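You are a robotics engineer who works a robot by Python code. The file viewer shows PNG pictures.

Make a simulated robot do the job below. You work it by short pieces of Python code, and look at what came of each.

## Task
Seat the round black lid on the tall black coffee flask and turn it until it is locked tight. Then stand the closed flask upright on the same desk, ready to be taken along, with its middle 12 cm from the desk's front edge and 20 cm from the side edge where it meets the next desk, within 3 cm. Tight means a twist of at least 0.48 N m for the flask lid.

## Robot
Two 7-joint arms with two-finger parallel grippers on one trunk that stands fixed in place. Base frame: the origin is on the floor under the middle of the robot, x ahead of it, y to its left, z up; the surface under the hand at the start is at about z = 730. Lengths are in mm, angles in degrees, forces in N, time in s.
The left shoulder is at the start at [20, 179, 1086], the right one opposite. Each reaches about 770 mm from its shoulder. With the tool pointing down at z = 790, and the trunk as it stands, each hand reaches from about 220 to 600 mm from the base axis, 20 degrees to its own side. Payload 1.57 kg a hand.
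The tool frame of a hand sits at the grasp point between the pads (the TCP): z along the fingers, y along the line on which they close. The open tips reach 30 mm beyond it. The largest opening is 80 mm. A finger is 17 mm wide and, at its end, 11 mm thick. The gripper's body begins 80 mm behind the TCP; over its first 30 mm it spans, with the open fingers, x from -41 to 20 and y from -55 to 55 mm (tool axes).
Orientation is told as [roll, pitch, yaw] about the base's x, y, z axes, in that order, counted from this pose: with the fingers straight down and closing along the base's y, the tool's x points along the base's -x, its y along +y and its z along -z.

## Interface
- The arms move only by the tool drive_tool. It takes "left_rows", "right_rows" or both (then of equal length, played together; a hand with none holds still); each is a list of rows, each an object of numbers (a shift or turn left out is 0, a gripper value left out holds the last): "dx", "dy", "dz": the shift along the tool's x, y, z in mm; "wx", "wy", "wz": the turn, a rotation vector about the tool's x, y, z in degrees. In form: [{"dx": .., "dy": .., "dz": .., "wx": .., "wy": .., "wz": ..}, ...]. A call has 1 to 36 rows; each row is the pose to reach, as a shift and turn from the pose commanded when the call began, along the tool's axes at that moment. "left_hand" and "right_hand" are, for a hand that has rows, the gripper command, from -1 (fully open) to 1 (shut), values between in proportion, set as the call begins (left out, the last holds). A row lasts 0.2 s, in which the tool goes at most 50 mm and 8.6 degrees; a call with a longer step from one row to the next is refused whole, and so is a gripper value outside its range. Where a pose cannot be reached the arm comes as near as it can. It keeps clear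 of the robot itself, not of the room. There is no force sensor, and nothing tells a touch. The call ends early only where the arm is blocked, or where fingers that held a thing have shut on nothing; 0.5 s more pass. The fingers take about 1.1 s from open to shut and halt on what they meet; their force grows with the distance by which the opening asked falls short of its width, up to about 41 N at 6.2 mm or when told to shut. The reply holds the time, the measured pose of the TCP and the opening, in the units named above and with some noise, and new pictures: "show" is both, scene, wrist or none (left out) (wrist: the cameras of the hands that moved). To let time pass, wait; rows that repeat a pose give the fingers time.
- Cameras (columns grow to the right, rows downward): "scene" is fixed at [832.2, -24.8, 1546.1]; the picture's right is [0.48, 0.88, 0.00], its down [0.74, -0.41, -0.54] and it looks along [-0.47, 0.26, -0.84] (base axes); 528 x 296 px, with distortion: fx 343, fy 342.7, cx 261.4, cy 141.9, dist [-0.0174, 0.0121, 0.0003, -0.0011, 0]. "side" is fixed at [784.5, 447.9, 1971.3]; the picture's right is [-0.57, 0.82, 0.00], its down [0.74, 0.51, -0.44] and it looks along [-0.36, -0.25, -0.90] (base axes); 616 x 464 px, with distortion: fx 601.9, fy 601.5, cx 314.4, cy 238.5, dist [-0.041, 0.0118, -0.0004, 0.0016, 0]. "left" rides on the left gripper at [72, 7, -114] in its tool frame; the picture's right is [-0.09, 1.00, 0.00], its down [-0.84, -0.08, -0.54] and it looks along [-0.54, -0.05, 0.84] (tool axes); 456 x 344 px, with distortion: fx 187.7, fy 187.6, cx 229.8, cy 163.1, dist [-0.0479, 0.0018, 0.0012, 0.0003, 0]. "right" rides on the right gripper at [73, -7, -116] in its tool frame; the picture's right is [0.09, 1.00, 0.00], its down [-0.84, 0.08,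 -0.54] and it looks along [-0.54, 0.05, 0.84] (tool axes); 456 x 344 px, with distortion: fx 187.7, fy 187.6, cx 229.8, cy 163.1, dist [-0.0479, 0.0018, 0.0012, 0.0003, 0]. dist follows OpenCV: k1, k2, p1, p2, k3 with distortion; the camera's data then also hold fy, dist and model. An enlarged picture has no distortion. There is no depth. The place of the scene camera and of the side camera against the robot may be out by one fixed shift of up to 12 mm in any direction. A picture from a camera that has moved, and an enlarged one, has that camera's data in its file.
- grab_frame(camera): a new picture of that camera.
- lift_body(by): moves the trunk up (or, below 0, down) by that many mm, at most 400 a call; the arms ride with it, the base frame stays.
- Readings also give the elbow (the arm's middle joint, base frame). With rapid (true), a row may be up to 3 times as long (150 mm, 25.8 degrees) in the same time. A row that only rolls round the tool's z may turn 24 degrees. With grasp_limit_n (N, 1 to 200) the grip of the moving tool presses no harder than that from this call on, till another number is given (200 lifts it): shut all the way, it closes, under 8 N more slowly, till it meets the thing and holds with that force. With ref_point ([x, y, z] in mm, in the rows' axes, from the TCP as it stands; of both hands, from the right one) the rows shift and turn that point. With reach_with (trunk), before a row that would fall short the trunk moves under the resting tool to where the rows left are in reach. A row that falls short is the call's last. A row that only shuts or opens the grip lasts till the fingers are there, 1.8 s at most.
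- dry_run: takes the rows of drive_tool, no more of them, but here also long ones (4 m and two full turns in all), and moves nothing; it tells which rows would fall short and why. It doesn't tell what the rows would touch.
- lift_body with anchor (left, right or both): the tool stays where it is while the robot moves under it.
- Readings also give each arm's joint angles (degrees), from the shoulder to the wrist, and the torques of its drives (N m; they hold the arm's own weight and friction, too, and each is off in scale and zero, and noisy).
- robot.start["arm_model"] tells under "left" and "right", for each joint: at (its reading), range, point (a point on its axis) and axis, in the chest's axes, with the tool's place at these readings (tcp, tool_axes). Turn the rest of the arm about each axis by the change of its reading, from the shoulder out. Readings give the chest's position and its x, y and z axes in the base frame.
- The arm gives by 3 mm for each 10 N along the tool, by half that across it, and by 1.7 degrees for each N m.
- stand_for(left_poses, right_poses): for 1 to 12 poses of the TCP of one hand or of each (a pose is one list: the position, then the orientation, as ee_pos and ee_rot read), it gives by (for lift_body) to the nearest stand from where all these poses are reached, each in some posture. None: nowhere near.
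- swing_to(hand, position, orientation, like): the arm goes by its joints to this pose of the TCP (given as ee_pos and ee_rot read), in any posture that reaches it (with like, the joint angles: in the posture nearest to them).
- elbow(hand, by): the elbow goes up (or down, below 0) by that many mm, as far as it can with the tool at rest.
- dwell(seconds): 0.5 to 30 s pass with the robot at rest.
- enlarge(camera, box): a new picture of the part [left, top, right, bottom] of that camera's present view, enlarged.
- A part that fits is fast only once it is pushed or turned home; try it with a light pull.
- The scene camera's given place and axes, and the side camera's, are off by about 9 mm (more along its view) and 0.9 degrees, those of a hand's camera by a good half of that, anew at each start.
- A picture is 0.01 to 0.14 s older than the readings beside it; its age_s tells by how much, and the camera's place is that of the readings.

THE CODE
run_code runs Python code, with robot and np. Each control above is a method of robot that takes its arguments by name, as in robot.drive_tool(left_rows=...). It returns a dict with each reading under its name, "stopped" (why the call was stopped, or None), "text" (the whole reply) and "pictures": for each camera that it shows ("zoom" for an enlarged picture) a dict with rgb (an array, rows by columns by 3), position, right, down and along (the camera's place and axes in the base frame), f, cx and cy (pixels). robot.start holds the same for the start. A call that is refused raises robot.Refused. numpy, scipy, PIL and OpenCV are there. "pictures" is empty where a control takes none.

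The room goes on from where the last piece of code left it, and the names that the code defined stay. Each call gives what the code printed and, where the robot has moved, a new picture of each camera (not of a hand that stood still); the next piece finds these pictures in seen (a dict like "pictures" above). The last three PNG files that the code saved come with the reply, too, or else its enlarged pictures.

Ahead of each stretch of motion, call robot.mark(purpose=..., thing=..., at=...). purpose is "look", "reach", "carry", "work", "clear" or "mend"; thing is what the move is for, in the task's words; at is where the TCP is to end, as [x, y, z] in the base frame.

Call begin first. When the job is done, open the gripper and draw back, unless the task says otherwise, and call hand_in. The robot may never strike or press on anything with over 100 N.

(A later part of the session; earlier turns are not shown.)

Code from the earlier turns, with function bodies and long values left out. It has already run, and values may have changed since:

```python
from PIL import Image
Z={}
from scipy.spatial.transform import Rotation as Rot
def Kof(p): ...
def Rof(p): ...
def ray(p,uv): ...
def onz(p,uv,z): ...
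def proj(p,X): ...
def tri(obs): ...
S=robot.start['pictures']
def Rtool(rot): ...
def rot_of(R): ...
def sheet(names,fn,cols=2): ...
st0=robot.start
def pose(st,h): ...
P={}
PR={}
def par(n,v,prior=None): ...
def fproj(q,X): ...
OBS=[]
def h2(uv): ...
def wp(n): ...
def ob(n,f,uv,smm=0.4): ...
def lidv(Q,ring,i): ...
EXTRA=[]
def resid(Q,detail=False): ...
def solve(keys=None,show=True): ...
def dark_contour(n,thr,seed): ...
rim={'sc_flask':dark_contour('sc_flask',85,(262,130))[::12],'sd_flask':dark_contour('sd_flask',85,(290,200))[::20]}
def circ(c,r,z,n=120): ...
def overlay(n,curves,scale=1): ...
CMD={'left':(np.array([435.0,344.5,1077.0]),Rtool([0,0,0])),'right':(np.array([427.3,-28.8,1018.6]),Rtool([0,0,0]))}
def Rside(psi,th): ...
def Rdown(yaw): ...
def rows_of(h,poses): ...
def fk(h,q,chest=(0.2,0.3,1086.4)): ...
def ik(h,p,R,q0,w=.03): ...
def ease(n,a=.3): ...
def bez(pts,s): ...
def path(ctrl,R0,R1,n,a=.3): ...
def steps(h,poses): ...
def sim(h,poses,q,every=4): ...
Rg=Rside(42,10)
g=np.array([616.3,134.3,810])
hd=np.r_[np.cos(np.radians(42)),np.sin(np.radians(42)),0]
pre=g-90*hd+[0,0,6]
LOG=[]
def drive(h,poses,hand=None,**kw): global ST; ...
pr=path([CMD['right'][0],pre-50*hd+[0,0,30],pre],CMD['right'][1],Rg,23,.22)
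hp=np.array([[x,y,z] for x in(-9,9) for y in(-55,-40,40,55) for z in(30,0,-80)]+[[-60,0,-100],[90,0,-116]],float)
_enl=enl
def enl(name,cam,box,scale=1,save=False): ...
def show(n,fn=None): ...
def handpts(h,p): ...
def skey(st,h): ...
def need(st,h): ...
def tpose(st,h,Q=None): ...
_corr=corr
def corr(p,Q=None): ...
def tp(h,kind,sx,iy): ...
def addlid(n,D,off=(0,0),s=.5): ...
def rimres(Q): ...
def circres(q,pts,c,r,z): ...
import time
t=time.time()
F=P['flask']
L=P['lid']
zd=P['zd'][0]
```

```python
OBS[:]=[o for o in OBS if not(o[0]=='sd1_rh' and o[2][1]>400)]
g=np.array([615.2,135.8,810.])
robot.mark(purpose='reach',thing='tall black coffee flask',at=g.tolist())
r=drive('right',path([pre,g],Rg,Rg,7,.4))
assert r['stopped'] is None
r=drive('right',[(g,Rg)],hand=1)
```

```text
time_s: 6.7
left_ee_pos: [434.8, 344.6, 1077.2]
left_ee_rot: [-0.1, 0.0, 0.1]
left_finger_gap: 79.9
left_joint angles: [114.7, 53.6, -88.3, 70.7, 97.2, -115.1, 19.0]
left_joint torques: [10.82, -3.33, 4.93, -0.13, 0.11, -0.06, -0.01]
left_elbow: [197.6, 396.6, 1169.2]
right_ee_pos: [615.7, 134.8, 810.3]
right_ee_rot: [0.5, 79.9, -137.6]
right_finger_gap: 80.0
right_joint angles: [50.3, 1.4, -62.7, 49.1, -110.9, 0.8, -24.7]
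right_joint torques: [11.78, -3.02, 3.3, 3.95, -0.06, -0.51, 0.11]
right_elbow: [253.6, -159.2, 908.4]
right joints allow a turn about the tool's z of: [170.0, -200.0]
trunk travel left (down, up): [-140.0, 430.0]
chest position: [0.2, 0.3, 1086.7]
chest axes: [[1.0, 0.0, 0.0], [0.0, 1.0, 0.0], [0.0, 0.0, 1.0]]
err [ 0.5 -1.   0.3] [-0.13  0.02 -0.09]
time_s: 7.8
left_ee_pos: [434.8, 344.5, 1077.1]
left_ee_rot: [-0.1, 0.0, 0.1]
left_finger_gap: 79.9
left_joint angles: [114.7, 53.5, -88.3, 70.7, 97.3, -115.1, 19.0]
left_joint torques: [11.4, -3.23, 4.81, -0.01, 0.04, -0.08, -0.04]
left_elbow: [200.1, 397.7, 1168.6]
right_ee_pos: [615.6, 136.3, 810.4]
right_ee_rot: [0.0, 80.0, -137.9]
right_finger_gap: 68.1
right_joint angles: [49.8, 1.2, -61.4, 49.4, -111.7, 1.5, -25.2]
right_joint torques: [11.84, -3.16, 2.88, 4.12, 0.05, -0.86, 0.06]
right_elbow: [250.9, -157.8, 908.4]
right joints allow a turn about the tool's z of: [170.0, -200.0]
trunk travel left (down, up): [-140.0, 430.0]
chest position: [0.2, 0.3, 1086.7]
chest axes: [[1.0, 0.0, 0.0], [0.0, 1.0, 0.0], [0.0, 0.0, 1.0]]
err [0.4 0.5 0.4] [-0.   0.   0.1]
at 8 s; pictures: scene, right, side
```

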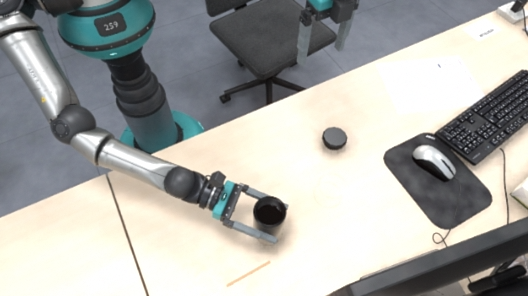

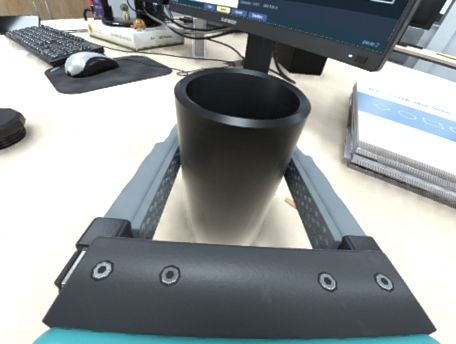

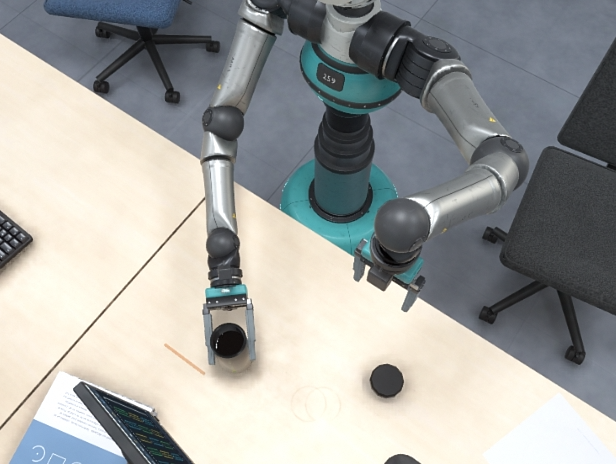

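```python
enl('r2_rim','right',[165,45,325,165]); enl('sd2_flask','side',[190,310,270,385]); enl('sc2_flask','scene',[230,185,310,255])
wk=np.array([470,100,810.]); Rw=Rside(50,10)
up=np.array([0,0,1.])
pc=path([g,g+25*up,g+25*up,wk+25*up,wk+25*up,wk],Rg,Rw,18,.25)
print(steps('right',pc),robot.dry_run(right_rows=rows_of('right',pc))['text'])
robot.mark(purpose='carry',thing='tall black coffee flask',at=wk.tolist())
r=drive('right',pc)
```

```text
(np.float64(20.475600246074595), np.float64(0.5925925925925958)) every row is in reach
time_s: 11.6
left_ee_pos: [435.0, 344.6, 1077.0]
left_ee_rot: [-0.1, 0.0, 0.1]
left_finger_gap: 79.9
left_joint angles: [114.7, 53.6, -88.3, 70.7, 97.2, -115.1, 19.0]
left_joint torques: [11.5, -3.16, 4.57, 0.04, 0.08, -0.05, -0.03]
left_elbow: [200.1, 397.7, 1168.6]
right_ee_pos: [469.2, 100.0, 810.6]
right_ee_rot: [0.2, 80.1, -129.9]
right_finger_gap: 68.1
right_joint angles: [18.9, 14.6, -42.2, 96.7, -138.6, 21.5, -17.7]
right_joint torques: [9.67, -3.09, 2.78, 7.04, 0.23, -1.62, 0.04]
right_elbow: [133.8, -234.2, 823.6]
right joints allow a turn about the tool's z of: [80.0, -190.0]
trunk travel left (down, up): [-140.0, 430.0]
chest position: [0.4, 0.4, 1086.8]
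chest axes: [[1.0, 0.0, -0.0002], [0.0, 1.0, -0.0001], [0.0002, 0.0001, 1.0]]
err [-0.8  0.   0.6] [ 0.05 -0.09 -0.1 ]
at 12 s; pictures: scene, right, side, 052_zoom.png, 053_zoom.png, 054_zoom.png
```

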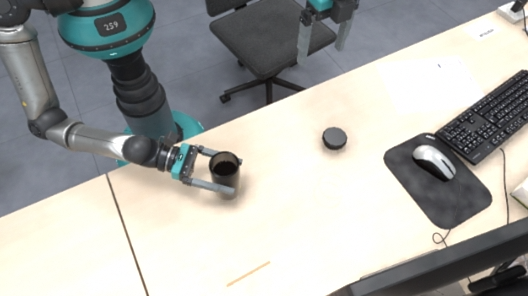

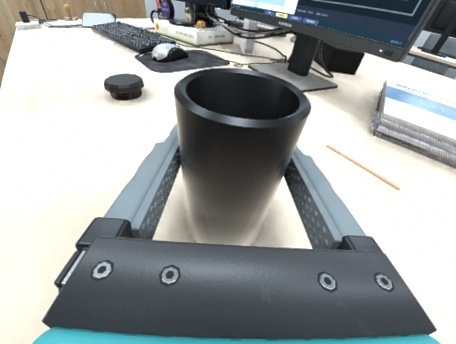

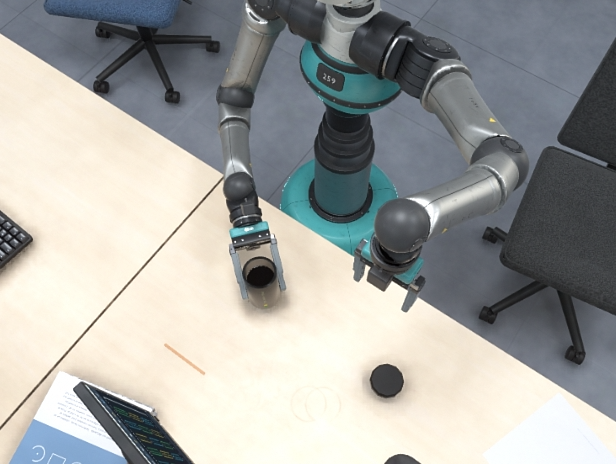

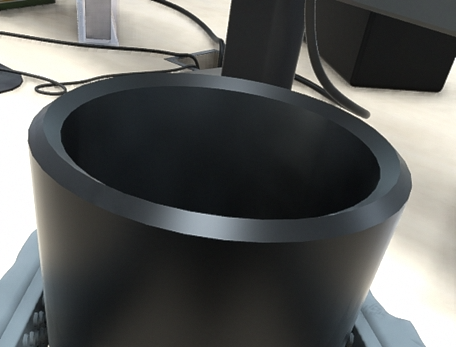

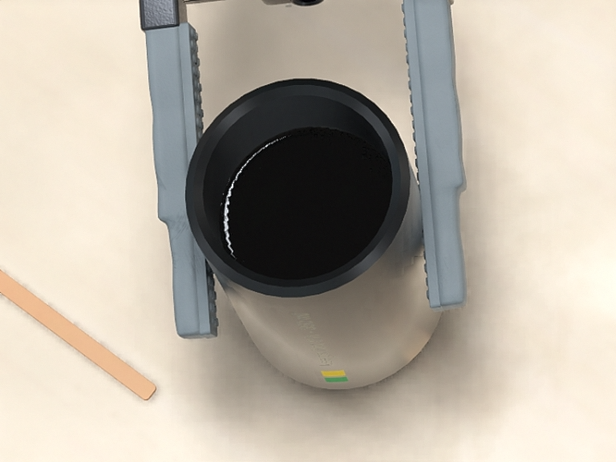

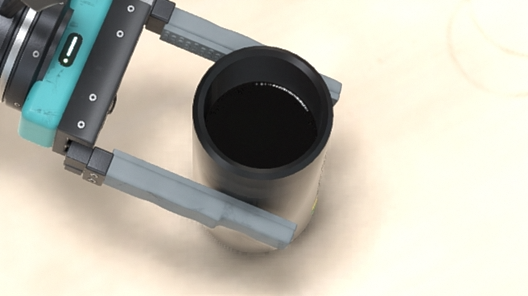

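```python
enl('r3_rim','right',[165,45,325,165]); enl('sd3_flask','side',[205,220,315,315]); enl('sc3_flask','scene',[160,135,260,205]); enl('r3_lid','right',[90,62,160,112]); enl('r3_stick','right',[315,130,410,200])
u=fproj(corr(S['left']),[470,100,830])[0]; print(u); enl('l3_flask','left',[u[0]-45,u[1]-34,u[0]+45,u[1]+34])
ST3=ST
lp=np.array([479.7,420.0,812.])
pl=path([CMD['left'][0],[479.7,420.0,930],lp],CMD['left'][1],Rdown(135),21,.22)
print(steps('left',pl)); assert steps('left',pl)[1]<8.55
robot.mark(purpose='reach',thing='round black lid',at=[479.7,420.0,777])
r=drive('left',pl,hand=-1)
sheet(['r3_rim','sd3_flask','sc3_flask','l3_flask'],'s1.png')
```

```text
[117.58 124.49]
(np.float64(19.606459152083755), np.float64(8.241758241758275))
time_s: 16.2
left_ee_pos: [481.3, 420.3, 809.4]
left_ee_rot: [0.1, -0.1, 135.1]
left_finger_gap: 79.9
left_joint angles: [88.8, 52.9, -104.2, 54.3, 98.5, -77.5, 135.5]
left_joint torques: [12.17, -0.16, 4.61, -0.61, 0.08, 0.03, -0.08]
left_elbow: [219.8, 394.9, 1074.4]
right_ee_pos: [469.3, 99.9, 810.5]
right_ee_rot: [0.3, 80.1, -129.9]
right_finger_gap: 68.1
right_joint angles: [18.9, 14.6, -42.2, 96.6, -138.6, 21.5, -17.7]
right_joint torques: [9.24, -3.38, 3.13, 7.08, 0.18, -1.51, 0.08]
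right_elbow: [131.6, -234.2, 824.1]
left joints allow a turn about the tool's z of: [300.0, -30.0]
trunk travel left (down, up): [-140.0, 430.0]
chest position: [0.4, 0.4, 1086.9]
chest axes: [[1.0, 0.0, -0.0002], [0.0, 1.0, -0.0001], [0.0002, 0.0001, 1.0]]
err [ 1.6  0.3 -2.6] [-0.    0.14  0.1 ]
at 16 s; pictures: scene, left, side, s1.png
```

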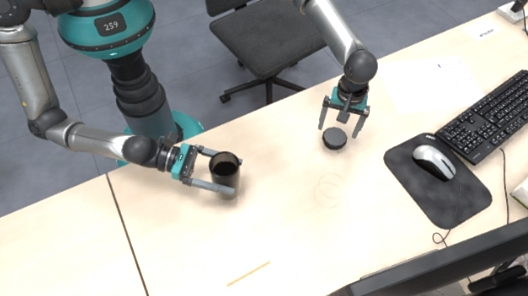

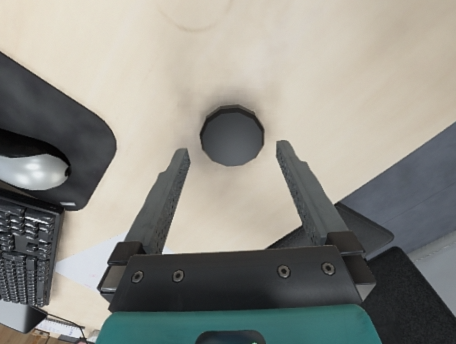

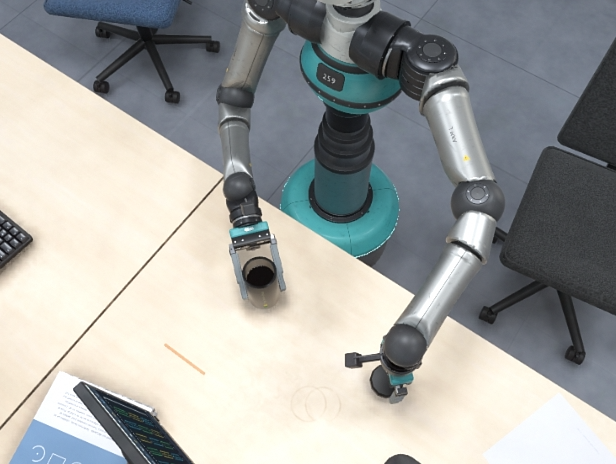

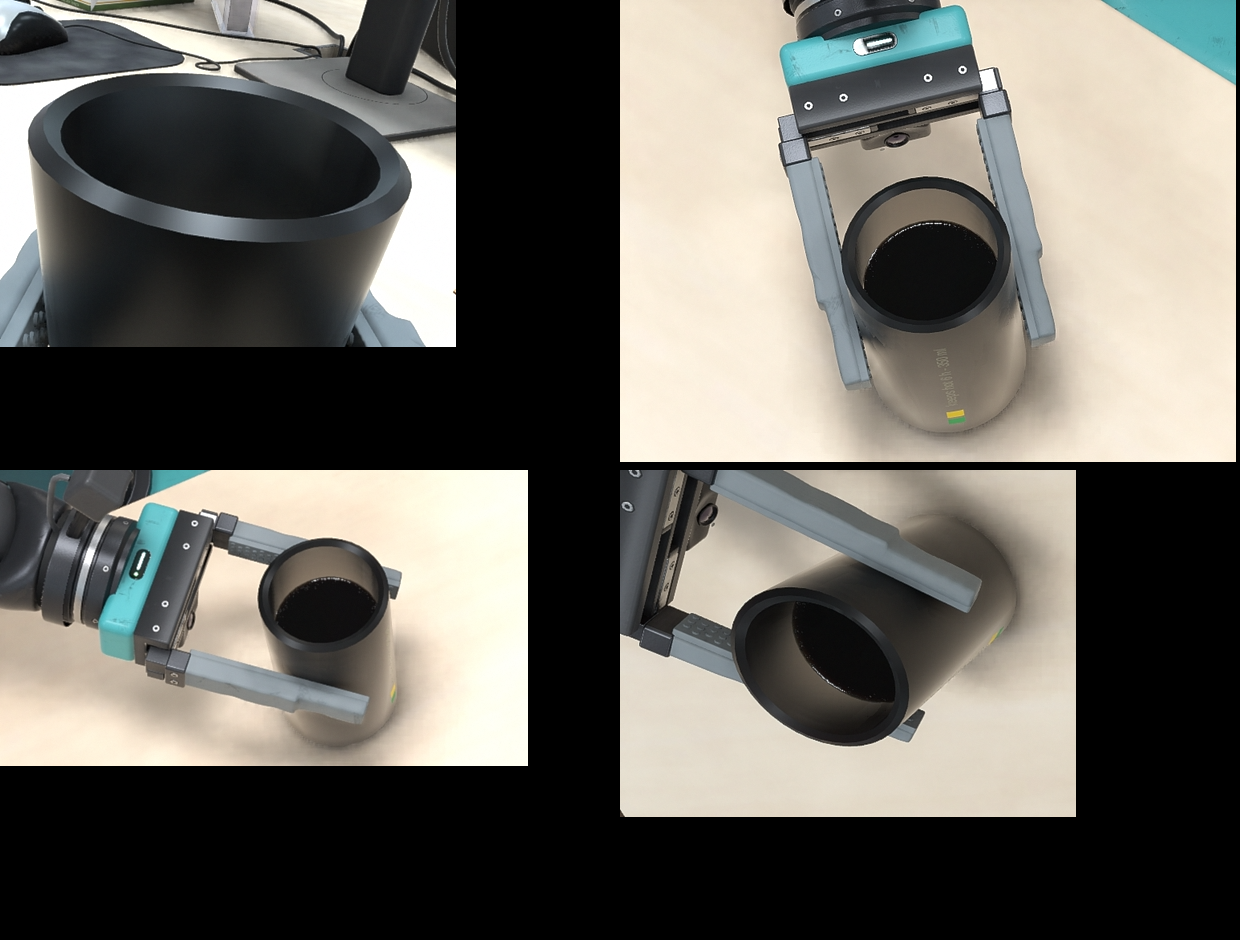

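```python
CT={}
for h in('left','right'):
    t,R=pose(st0,h); p=S[h]; CT[h]=(R.T@(p['position']-t),Rof(p)@R)
def campose(p):
    c,M=CT[p['cam']]; R=Rof(p).T@M; u,_,vt=np.linalg.svd(R); R=u@vt
    return p['position']-R@c,R
enl('l4_lid','left',[165,95,305,185]); enl('r4_lid','right',[80,40,170,108]); enl('sc4_lid','scene',[305,88,385,156])
for n in('l4_lid','r4_lid'):
    t,R=campose(Z[n]); print(t,rot_of(R))
r=robot.grab_frame(camera='left'); print(r['text'])
for n in('l4_lid','r4_lid','sc4_lid'):
    show(overlay(n,[lidv(P,k,np.arange(12)) for k in range(3)]+[handpts('left',Z[n])],2))
```

```text
[478.46 419.83 812.05] [  0.16   0.02 135.11]
[469.83  99.97 809.86] [   1.1    80.04 -129.1 ]
taken
at 16 s; pictures: ov_l4_lid.png, ov_r4_lid.png, ov_sc4_lid.png
```

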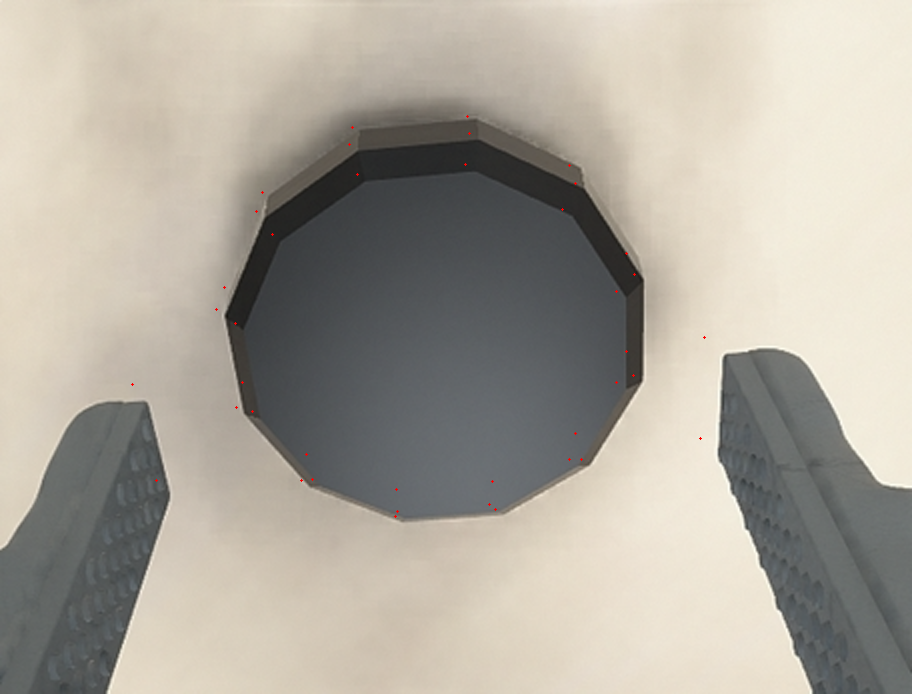

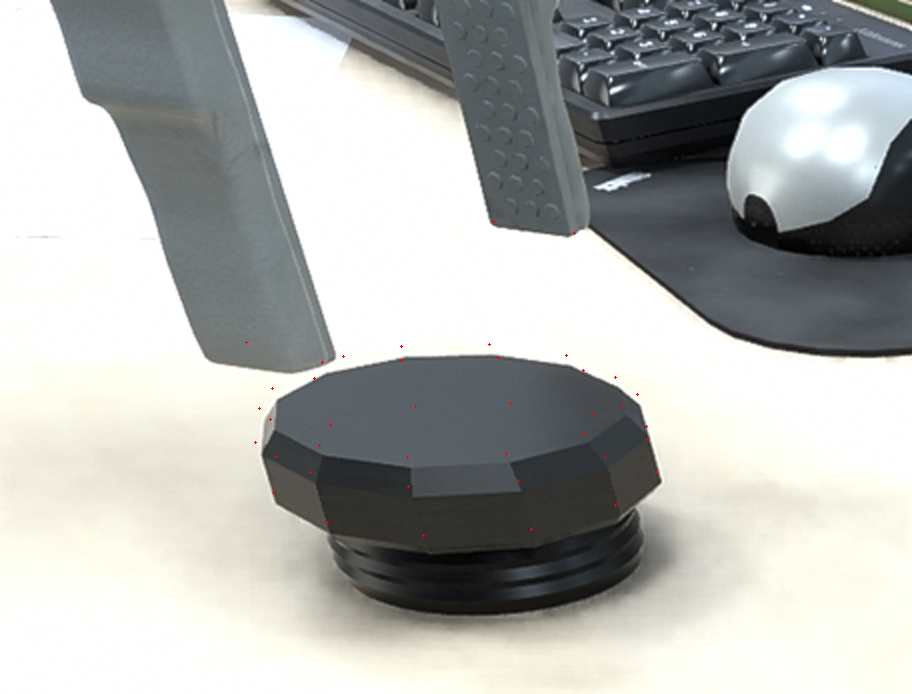

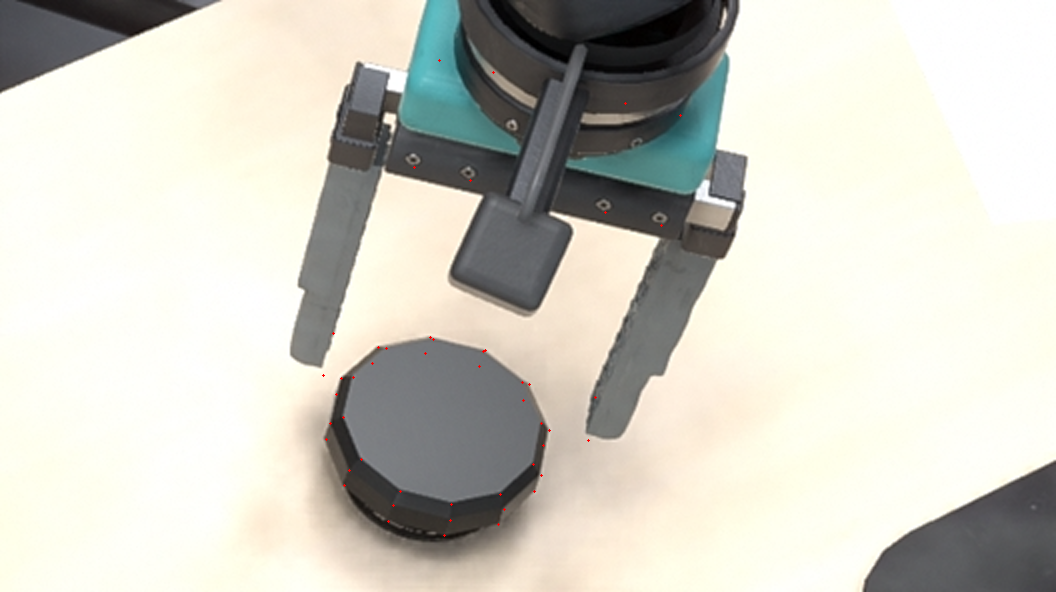

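```python
def settled(st,**cams):
    s={k:v for k,v in st.items() if k not in('pictures','text')}
    for h,ps in cams.items():
        tr=[campose(p) for p in ps]; print(h,np.array([t for t,R in tr]).tolist())
        s[h+'_ee_pos']=np.mean([t for t,R in tr],0); s[h+'_ee_rot']=rot_of(Rot.from_matrix([R for t,R in tr]).mean().as_matrix())
    return s
s1=settled(Z['r1_flask']['st'],right=[Z['r1_flask'],Z['r1_lid']])
for n in('r1_flask','r1_lid','sd1_rh'): Z[n]['st']=s1
s3=settled(ST3,right=[Z['r3_rim'],Z['r3_lid']],left=[Z['l3_flask']])
for n in('r3_rim','sd3_flask','sc3_flask','r3_lid','r3_stick','l3_flask'): Z[n]['st']=s3
s4=settled(ST,right=[Z['r4_lid']],left=[Z['l4_lid']])
for n in('l4_lid','r4_lid','sc4_lid'): Z[n]['st']=s4
for s in(s3,s4): need(s,'left');need(s,'right')
addlid('l4_lid',{0:[(365,181),(474,171),(572,216),(626,297),(626,387),(579,462),(497,507),(403,513),(316,482),(257,413),(244,329),(281,240)],1:[(359,151),(478,140),(584,188),(644,279),(643,381),(588,465),(502,514),(402,521),(308,487),(244,413),(225,316),(265,218)],2:[(360,128),(476,119),(581,168),(269,196)]},(4,3),.35)
addlid('r4_lid',{0:[(322,455),(411,467),(511,462),(591,442),(625,414),(605,389),(573,366),(497,355),(405,359),(329,374),(279,401),(276,430)][:4]+[(573,366),(497,355),(405,359),(329,374),(279,401),(276,430)],1:[(263,455),(316,483),(413,497),(522,491),(610,468),(651,436)],2:[(276,503),(330,535),(425,550),(531,545),(619,519),(662,482)]},(2,5),.6)
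for iy,uv in[(2,(413,159)),(1,(468,173)),(-1,(604,205)),(-2,(660,218))]: ob('sc4_lid',tp('left','s',1,iy),h2(uv),.5)
ob('r4_lid',tp('left','t',-1,-1),h2((490,225)),.6); ob('r4_lid',tp('left','t',1,-1),h2((571,237)),.6)
for iy,uv in[(2,(188,106)),(1,(223,98)),(-1,(308,78)),(-2,(343,70))]: ob('sd3_flask',tp('right','s',1,iy),uv,.5)
for iy,uv in[(2,(156,158)),(1,(165,133.5)),(-1,(186,76)),(-2,(194.5,53))]: ob('sc3_flask',tp('right','s',1,iy),uv,.5)
ob('l3_flask',tp('right','s',1,-1),(7,36),.6)
solve();_=resid(P,2)
t,R=tpose(s3,'right'); print(t); print('left',tpose(s4,'left')[0])
F=P['flask']; c=[t[0]+.3,t[1]+.3]
sheet([overlay(n,[circ(c,F[3],F[2]),circ(c,29,F[2]+2.5),circ(c,F[3],P['zd'][0])]) for n in['r3_rim','sd3_flask','sc3_flask','l3_flask']],'s1.png')
show(overlay('r3_stick',[np.array([wp('stickA')(P,0),wp('stickB')(P,0)])],2))
L=P['lid'];zd=P['zd'][0]
show(overlay('r4_lid',[lidv(P,k,np.arange(12)) for k in range(3)]+[handpts('left',Z['r4_lid']),circ(L,27,zd,60)],2))
```

```text
right [[549.9027644114885, 75.2120630077109, 816.8203637002686], [549.9027644114885, 75.2120630077109, 816.8203637002686]]
right [[469.7459444250635, 100.02291042614787, 810.0180990402848], [469.7459444250635, 100.02291042614787, 810.0180990402848]]
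left [[435.07426670167945, 344.5954401287192, 1077.0838058430795]]
right [[469.827540371855, 99.96986692230266, 809.8611963259524]]
left [[478.4551307383696, 419.833703922759, 812.0522928205179]]
rms 0.5176184422216508
c_scene [ 8.28  3.52 13.77  0.11 -0.57  0.91] +- [1.34 1.2  1.39 0.09 0.1  0.08]
c_side [4.59 3.53 2.97 0.55 0.05 0.36] +- [1.98 1.96 1.96 0.1  0.1  0.08]
c_left [ -0.91  -7.03 -14.92   0.26   0.05   0.36] +- [0.16 0.46 0.62 0.1  0.07 0.09]
c_right [-4.46  3.82  9.62  0.02 -0.59  0.39] +- [0.13 0.43 0.6  0.09 0.07 0.08]
screw [ 19.84  18.42  33.58 -89.65] +- [0.32 0.08 0.13 0.64]
tip [ 8.27 40.88 29.49] +- [0.11 0.14 0.61]
zd [730.73] +- [0.7]
lid [479.42 419.73   0.05  31.02  34.59 759.62 755.92 746.68] +- [0.59 0.5  0.13 0.1  0.1  0.6  0.6  0.62]
stickA [680.09  -4.92] +- [0.69 0.74]
stickB [679.93 105.37] +- [0.67 0.64]
pap1 [291.78 721.97] +- [1.12 1.15]
pap2 [488.32 650.79] +- [0.98 1.05]
stamp [494.33 889.1 ] +- [1.29 1.56]
corner [ 281.77 -158.83] +- [1.29 1.36]
flask [616.08 133.94 855.69  34.55] +- [0.42 0.45 0.49 0.11]
e_left_0.0 [ 0.1  -0.4  -0.37  0.05  0.03  0.01] +- [0.43 0.51 0.5  0.08 0.1  0.1 ]
e_right_0.0 [-0.14  0.15  0.56 -0.07 -0.01  0.07] +- [0.42 0.45 0.57 0.08 0.1  0.11]
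e_right_5.0 [-0.31 -1.07  0.   -0.01  0.02  0.19] +- [0.42 0.48 0.41 0.1  0.12 0.1 ]
e_left_11.6 [-0.01  0.11 -0.09  0.1  -0.   -0.01] +- [0.47 0.5  0.5  0.12 0.14 0.13]
e_right_11.6 [-0.08  0.09  0.28 -0.02  0.03  0.02] +- [0.38 0.41 0.51 0.15 0.15 0.14]
e_left_16.2 [ 1.06  0.3  -0.78  0.06  0.08  0.01] +- [0.61 0.48 0.65 0.12 0.13 0.12]
e_right_16.2 [-0.07  0.14  0.23  0.29 -0.04  0.14] +- [0.47 0.51 0.55 0.15 0.14 0.13]
l4_lid [201.25 256.25] [0.35 0.61]
l4_lid [128.25 206.25] [0.46 0.59]
[469.67 100.12 810.3 ]
left [479.51 420.13 811.27]
at 16 s; pictures: s1.png, ov_r3_stick.png, ov_r4_lid.png
```

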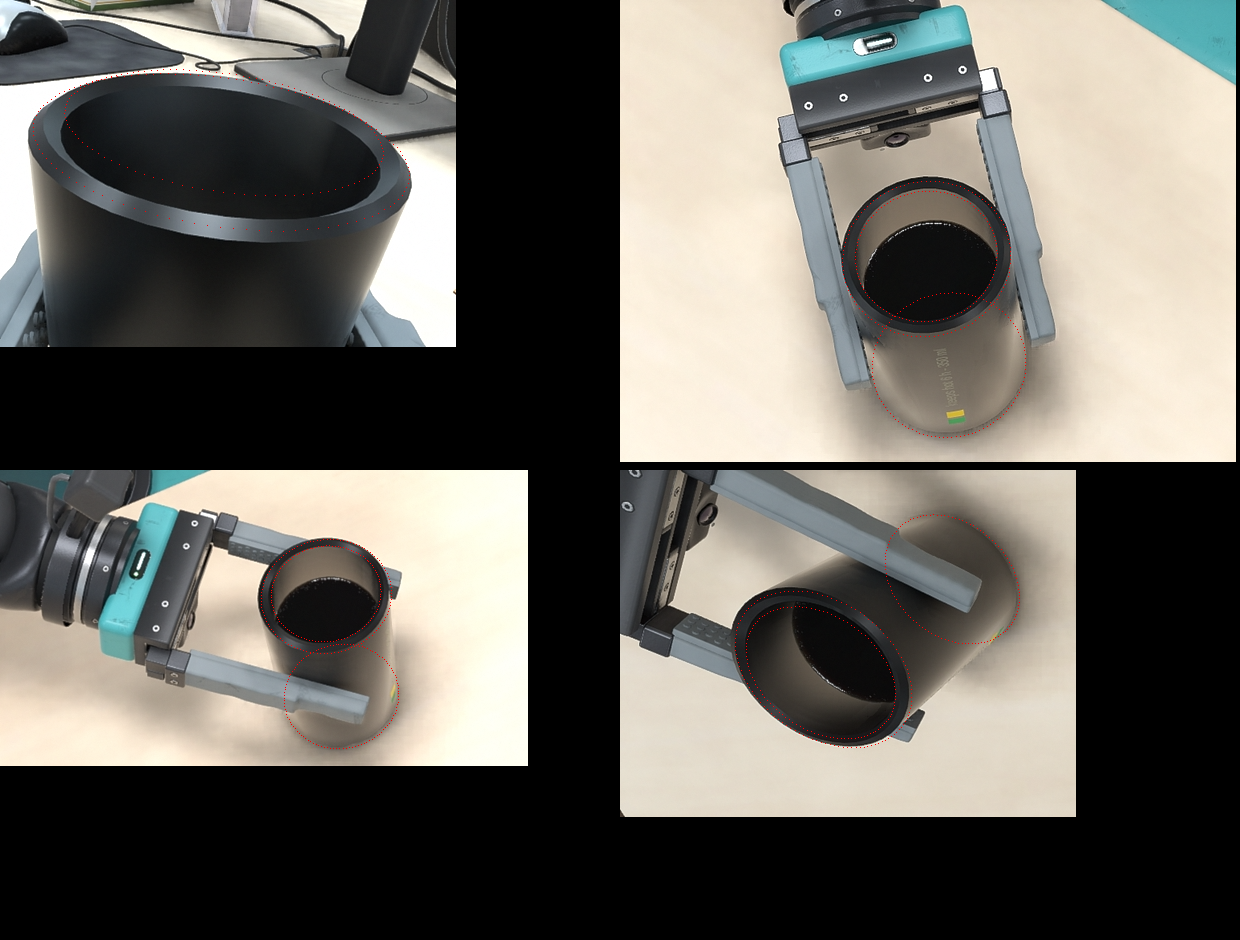

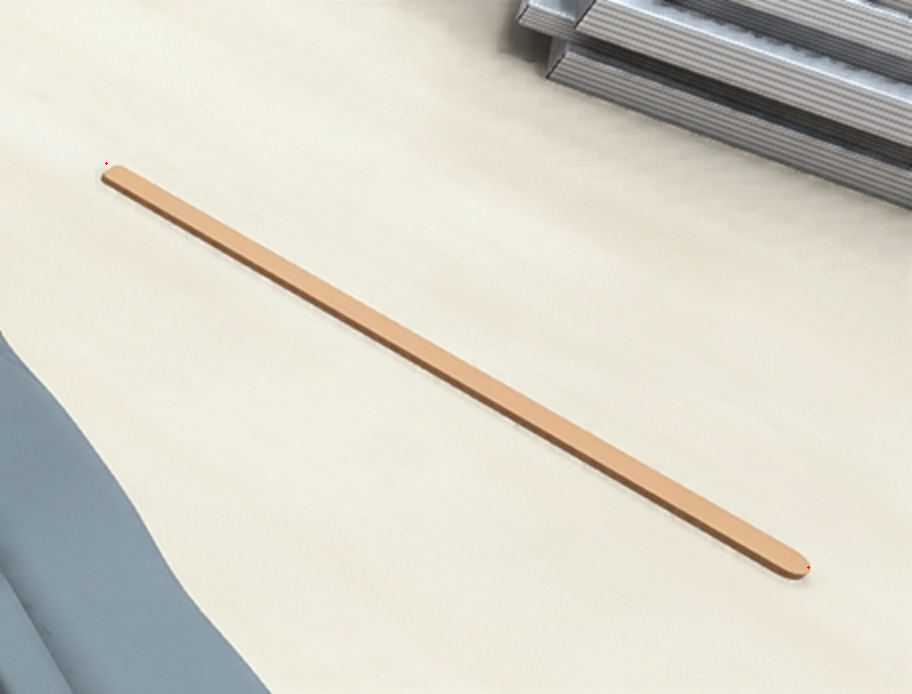

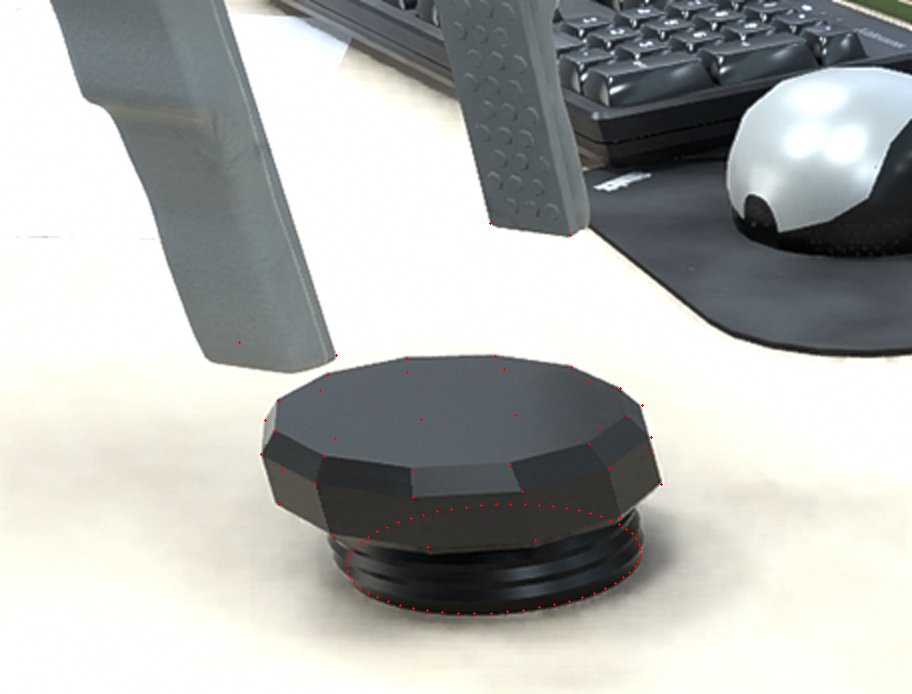

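```python
lg=np.array([479.6,419.8,776.6])
robot.mark(purpose='reach',thing='round black lid',at=lg.tolist())
r=drive('left',path([lp,lg],Rdown(135),Rdown(135),6,.45))
```

```text
time_s: 17.9
left_ee_pos: [478.7, 418.2, 775.7]
left_ee_rot: [0.2, 0.0, 134.9]
left_finger_gap: 79.9
left_joint angles: [84.0, 51.5, -103.5, 52.0, 98.5, -73.5, 134.5]
left_joint torques: [13.15, 1.44, 4.09, -0.51, -0.06, 0.07, 0.01]
left_elbow: [221.7, 386.7, 1061.3]
right_ee_pos: [469.3, 99.9, 810.5]
right_ee_rot: [0.2, 80.1, -129.9]
right_finger_gap: 68.1
right_joint angles: [18.9, 14.6, -42.2, 96.6, -138.5, 21.5, -17.7]
right_joint torques: [9.44, -3.29, 3.01, 7.17, 0.2, -1.57, 0.06]
right_elbow: [131.6, -234.2, 824.1]
left joints allow a turn about the tool's z of: [300.0, -40.0]
trunk travel left (down, up): [-140.0, 430.0]
chest position: [0.4, 0.3, 1086.9]
chest axes: [[1.0, 0.0, -0.0002], [0.0, 1.0, 0.0], [0.0002, 0.0, 1.0]]
err [-0.9 -1.6 -0.9] [-0.14  0.14 -0.1 ]
at 18 s; pictures: scene, left, side
```

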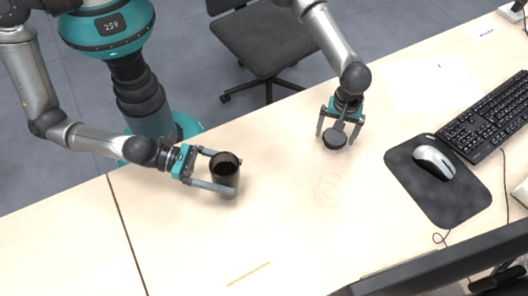

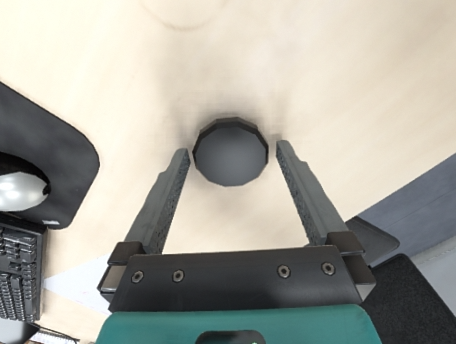

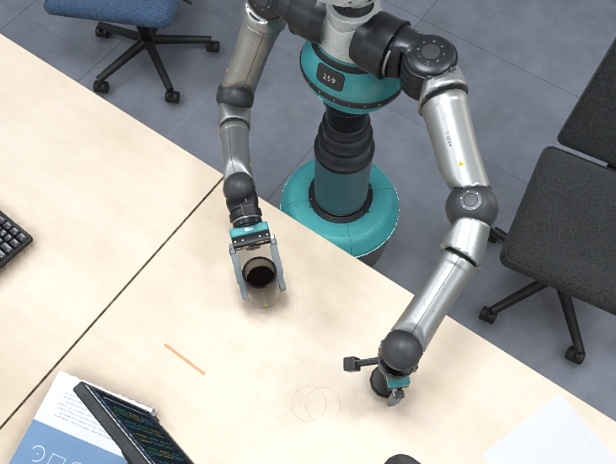

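```python
enl('l5_lid','left',[165,105,305,210]); enl('r5_lid','right',[80,40,170,108])
s5=settled(ST,right=[Z['r5_lid']],left=[Z['l5_lid']])
for n in('l5_lid','r5_lid'):
    Z[n]['st']=s5
    show(overlay(n,[lidv(P,k,np.arange(12)) for k in range(3)]+[handpts('left',Z[n])],2))
```

```text
right [[469.8220149341366, 99.89357478001948, 809.9760657871864]]
left [[476.65111811117896, 418.1176458507969, 777.1494872447109]]
at 18 s; pictures: ov_l5_lid.png, ov_r5_lid.png
```

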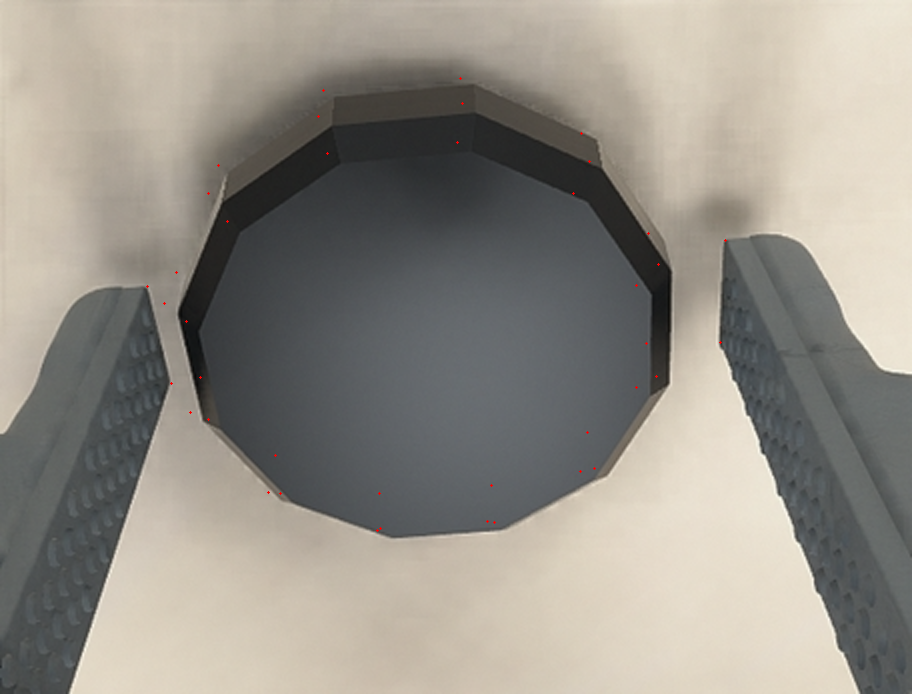

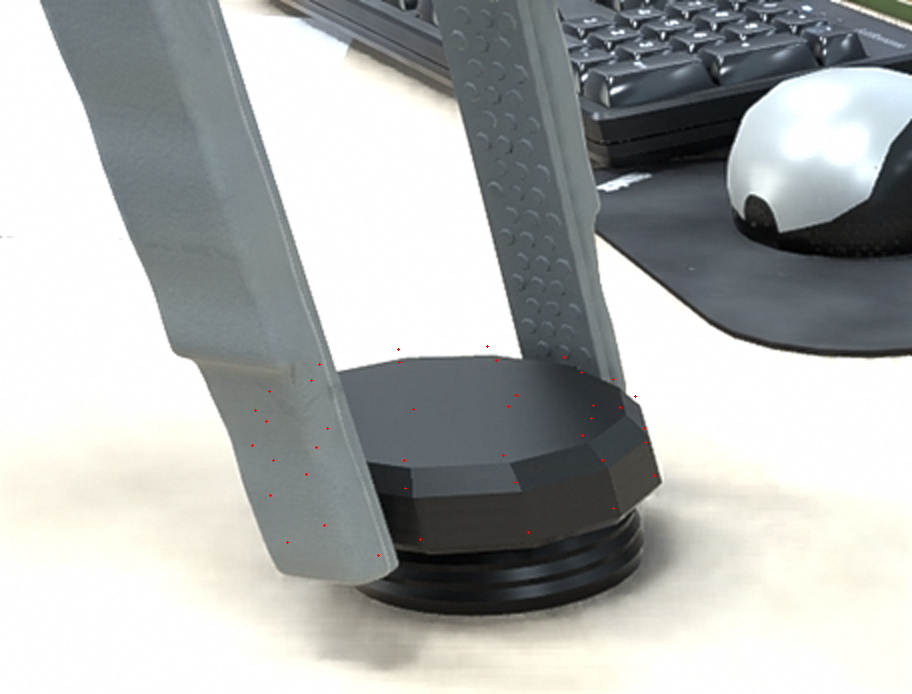

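```python
for h in('left','right'): par(skey(s5,h),np.zeros(6),[1.5,1.5,1.5,.25,.25,.25])
for k in PR:
    if k.startswith('e_'): PR[k]=(np.zeros(6),np.array([1.2,1.2,1.2,.25,.25,.25]))
addlid('l5_lid',{0:[(341,162),(471,151),(587,203),(652,296),(651,395),(593,479),(500,530),(392,538),(293,503),(219,428),(200,332),(240,231)],1:[(333,126),(476,113),(602,168),(672,272),(669,384),(607,476),(204,420),(178,314),(223,203)],2:[(335,97),(474,84),(597,139),(228,174)]},(7,4),.35)
addlid('r5_lid',{0:[(411,467),(511,462),(591,442),(573,366),(497,355),(405,359)],1:[(413,497),(522,491),(610,468),(651,436)],2:[(425,550),(531,545),(619,519),(662,482)]},(3,5),.6)
ob('r5_lid',tp('left','t',1,1),h2((398,566)),.6)
solve();_=resid(P,2)
for s in(s4,s5):
    t,R=tpose(s,'left'); L=P['lid']; print(t,rot_of(R),'lid ring2 centre in tool',R.T@(np.r_[L[:2],L[7]]-t))
```

```text
rms 0.48783296294571704
c_scene [ 8.12  3.7  14.73  0.09 -0.57  0.84] +- [1.7  1.52 2.37 0.11 0.12 0.11]
c_side [4.15 4.47 3.98 0.5  0.03 0.32] +- [2.54 2.53 3.27 0.13 0.12 0.1 ]
c_left [ -0.84  -7.1  -14.55   0.25   0.08   0.33] +- [0.17 0.55 0.96 0.1  0.08 0.09]
c_right [-4.45  3.75 10.   -0.   -0.59  0.37] +- [0.14 0.53 0.93 0.1  0.08 0.09]
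screw [ 19.7   18.42  33.57 -89.29] +- [0.32 0.09 0.15 0.98]
tip [ 8.26 40.83 29.65] +- [0.11 0.16 0.82]
zd [730.66] +- [0.9]
lid [479.21 419.31   0.02  30.99  34.53 759.57 755.83 746.54] +- [0.77 0.72 0.15 0.12 0.12 0.79 0.79 0.8 ]
stickA [679.33  -5.14] +- [1.02 1.1 ]
stickB [679.29 105.01] +- [0.94 0.91]
pap1 [292.01 721.42] +- [1.42 1.59]
pap2 [488.33 650.06] +- [1.18 1.38]
stamp [494.58 887.99] +- [1.59 2.14]
corner [ 281.06 -158.68] +- [1.6  1.72]
flask [615.6  133.7  855.52  34.52] +- [0.71 0.73 0.78 0.13]
e_left_0.0 [ 0.19 -0.61 -0.47  0.04  0.07 -0.01] +- [0.75 0.76 0.82 0.1  0.14 0.13]
e_right_0.0 [-0.25  0.34  1.05 -0.13  0.06  0.05] +- [0.8  0.92 0.9  0.09 0.13 0.14]
e_right_5.0 [-1.04 -1.54 -0.03 -0.03  0.01  0.16] +- [0.81 0.75 0.7  0.13 0.16 0.12]
e_left_11.6 [-0.03  0.13 -0.11  0.05  0.   -0.01] +- [1.03 1.11 1.13 0.18 0.23 0.21]
e_right_11.6 [-0.55 -0.05  0.89 -0.02  0.03  0.04] +- [0.76 0.73 0.97 0.24 0.24 0.22]
e_left_16.2 [ 0.87 -0.06 -0.85  0.05  0.16  0.03] +- [0.77 0.71 0.8  0.15 0.16 0.16]
e_right_16.2 [-0.13  0.27  0.29  0.22 -0.06  0.2 ] +- [0.97 1.06 1.04 0.2  0.2  0.19]
e_left_17.9 [ 1.7   0.17 -0.93 -0.02  0.05 -0.12] +- [0.79 0.72 0.85 0.22 0.23 0.18]
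e_right_17.9 [-0.24  0.6   0.36  0.15 -0.    0.16] +- [0.99 1.26 1.05 0.2  0.23 0.2 ]
l4_lid [201.25 256.25] [0.35 0.66]
l4_lid [128.25 206.25] [0.43 0.62]
[479.32 419.77 811.2 ] [  0.23  -0.13 135.13] lid ring2 centre in tool [ 0.39  0.15 64.66]
[478.35 418.29 776.22] [  0.13  -0.08 134.9 ] lid ring2 centre in tool [-0.08 -1.39 29.67]
at 18 s; pictures: none, as the robot has not moved
```

```python
robot.mark(purpose='reach',thing='round black lid',at=lg.tolist())
r=drive('left',[(lg,Rdown(135))],hand=1)
```

```text
time_s: 18.9
left_ee_pos: [479.8, 420.5, 775.4]
left_ee_rot: [0.2, -0.1, 134.9]
left_finger_gap: 65.3
left_joint angles: [83.9, 51.4, -103.4, 51.7, 98.5, -73.5, 134.4]
left_joint torques: [12.51, 0.89, 4.05, -0.38, 0.09, -0.02, -0.01]
left_elbow: [221.7, 386.7, 1061.3]
right_ee_pos: [469.3, 99.8, 810.5]
right_ee_rot: [0.3, 80.1, -129.8]
right_finger_gap: 68.1
right_joint angles: [18.9, 14.6, -42.2, 96.6, -138.5, 21.5, -17.8]
right_joint torques: [9.21, -3.36, 3.23, 7.24, 0.17, -1.56, 0.07]
right_elbow: [131.6, -234.2, 824.1]
left joints allow a turn about the tool's z of: [300.0, -40.0]
trunk travel left (down, up): [-140.0, 430.0]
chest position: [0.4, 0.3, 1086.9]
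chest axes: [[1.0, 0.0, -0.0002], [0.0, 1.0, 0.0], [0.0002, 0.0, 1.0]]
err [ 0.2  0.7 -1.2] [-0.07  0.21 -0.1 ]
at 19 s; pictures: scene, left, side
```

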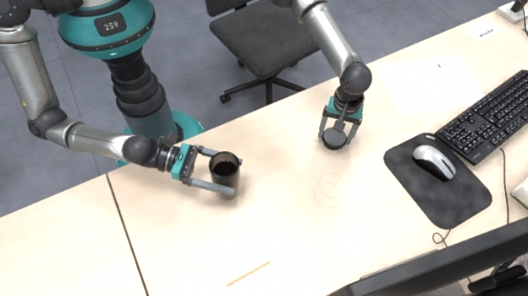

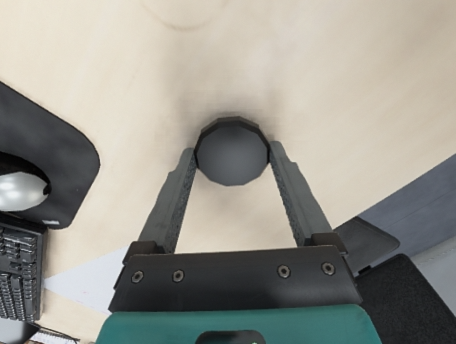

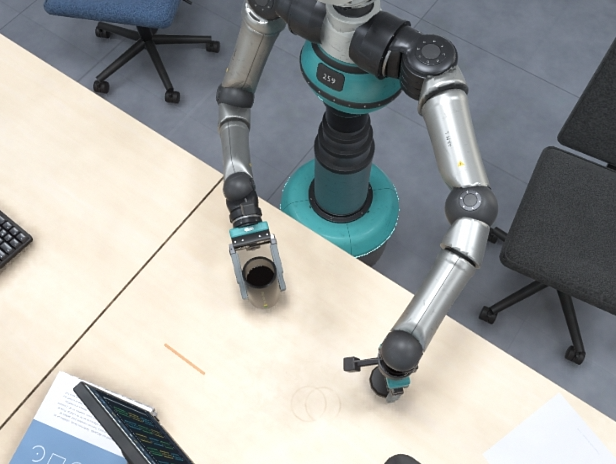

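```python
enl('l6_lid','left',[165,105,305,210]); enl('r6_lid','right',[80,40,170,108]); enl('r6_rim','right',[168,52,320,150])
s6=settled(ST,right=[Z['r6_lid']],left=[Z['l6_lid']])
for n in('l6_lid','r6_lid','r6_rim'):
    Z[n]['st']=s6
    show(overlay(n,[lidv(P,k,np.arange(12)) for k in range(3)]+[handpts('left',Z[n])],2))
```

```text
right [[469.8456635352352, 99.87197168220818, 809.8768027047525]]
left [[476.7673316113818, 418.67775227988307, 776.9787153331181]]
at 19 s; pictures: ov_l6_lid.png, ov_r6_lid.png, ov_r6_rim.png
```

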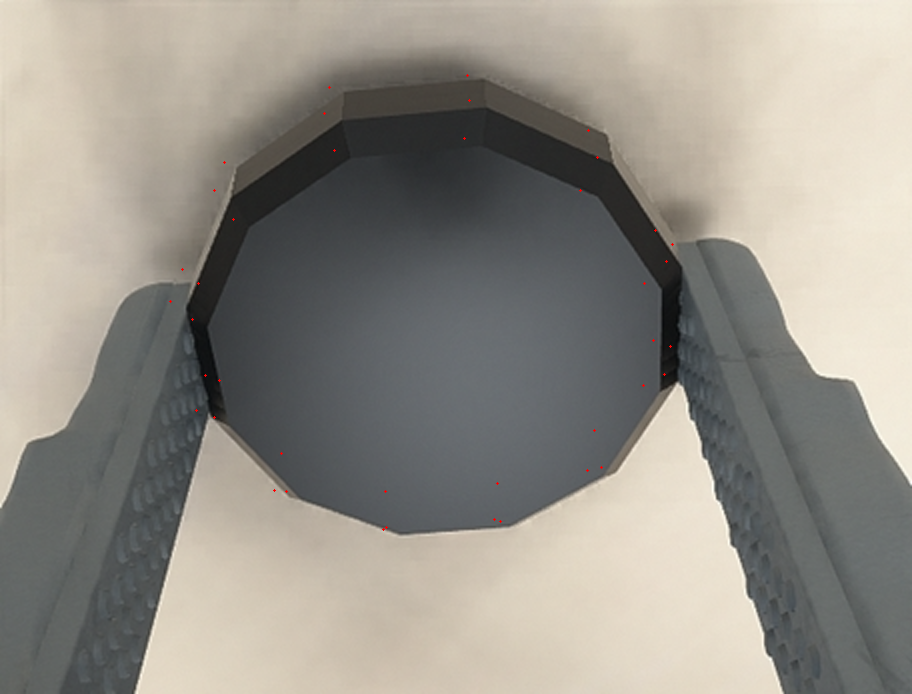

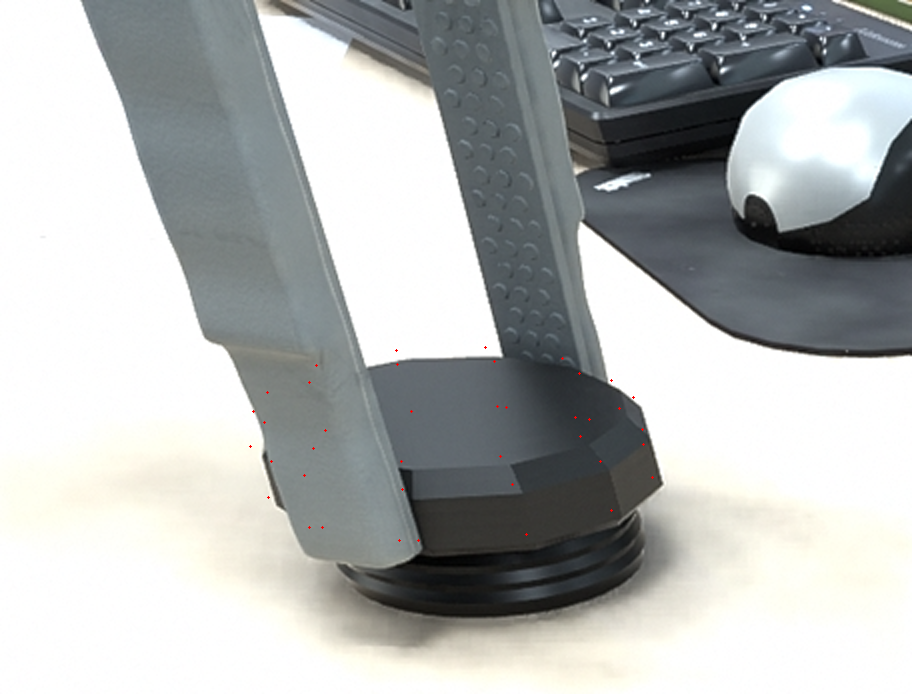

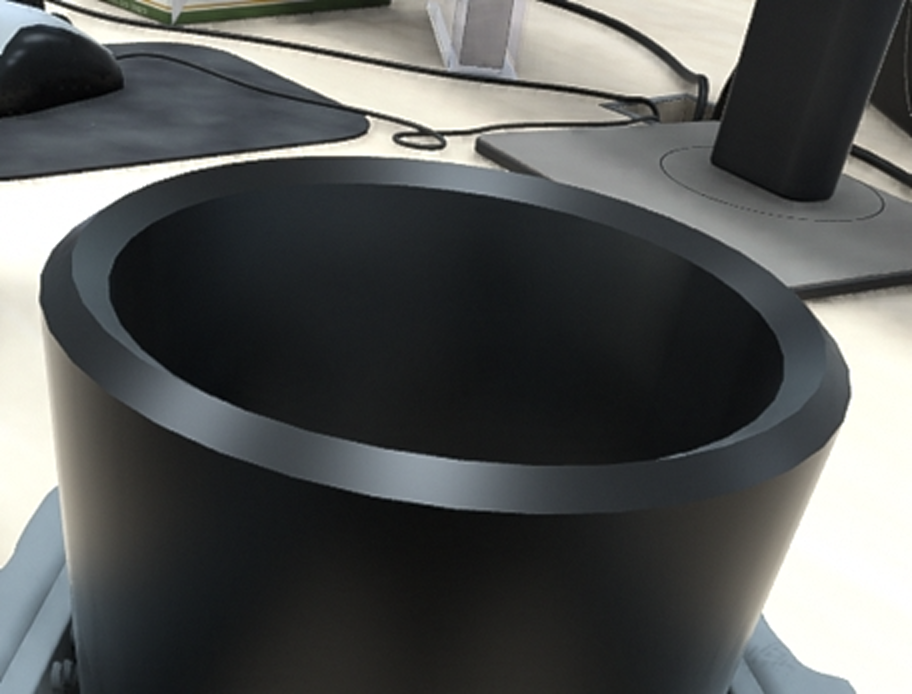

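```python
hv=np.array([469.8,100.2,913.])
pc=path([lg,lg+[0,0,120],[475,280,945],[470,100,955],[470,100,945],hv],Rdown(135),Rdown(110),18,.3)
print(steps('left',pc)); print([(round(np.linalg.norm(p[:2]-hv[:2])),round(p[2]-45.5-858)) for p,R in pc])
d=robot.dry_run(left_rows=rows_of('left',pc))['text']; print(d); assert 'every row' in d
assert all(p[2]-45.5>865 for p,R in pc if np.linalg.norm(p[:2]-hv[:2])<120)
robot.mark(purpose='carry',thing='round black lid',at=hv.tolist())
r=drive('left',pc)
```

```text
(np.float64(46.187837716916555), np.float64(1.9841269841269902))
[(320, -126), (319, -117), (316, -98), (304, -69), (280, -39), (244, -13), (202, 7), (158, 21), (116, 31), (78, 36), (47, 38), (23, 36), (9, 31), (2, 24), (0, 17), (0, 12), (0, 10), (0, 10)]
every row is in reach
time_s: 23.0
left_ee_pos: [470.4, 99.8, 913.7]
left_ee_rot: [0.2, 0.1, 110.1]
left_finger_gap: 65.3
left_joint angles: [101.0, 29.1, -99.8, 82.5, 100.3, -86.9, 162.4]
left_joint torques: [13.59, -0.73, 5.59, -0.96, 0.04, -0.03, -0.04]
left_elbow: [285.4, 299.1, 1130.2]
right_ee_pos: [469.3, 99.9, 810.5]
right_ee_rot: [0.3, 80.1, -129.8]
right_finger_gap: 68.1
right_joint angles: [18.9, 14.6, -42.1, 96.7, -138.6, 21.7, -17.8]
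right_joint torques: [9.09, -3.34, 3.21, 7.12, 0.14, -1.55, 0.05]
right_elbow: [133.5, -236.1, 823.0]
left joints allow a turn about the tool's z of: [330.0, -10.0]
trunk travel left (down, up): [-140.0, 430.0]
chest position: [0.4, 0.4, 1086.2]
chest axes: [[1.0, 0.0, -0.0002], [0.0, 1.0, -0.0001], [0.0002, 0.0001, 1.0]]
err [ 0.6 -0.4  0.7] [-0.16  0.15  0.1 ]
at 23 s; pictures: scene, left, side
```

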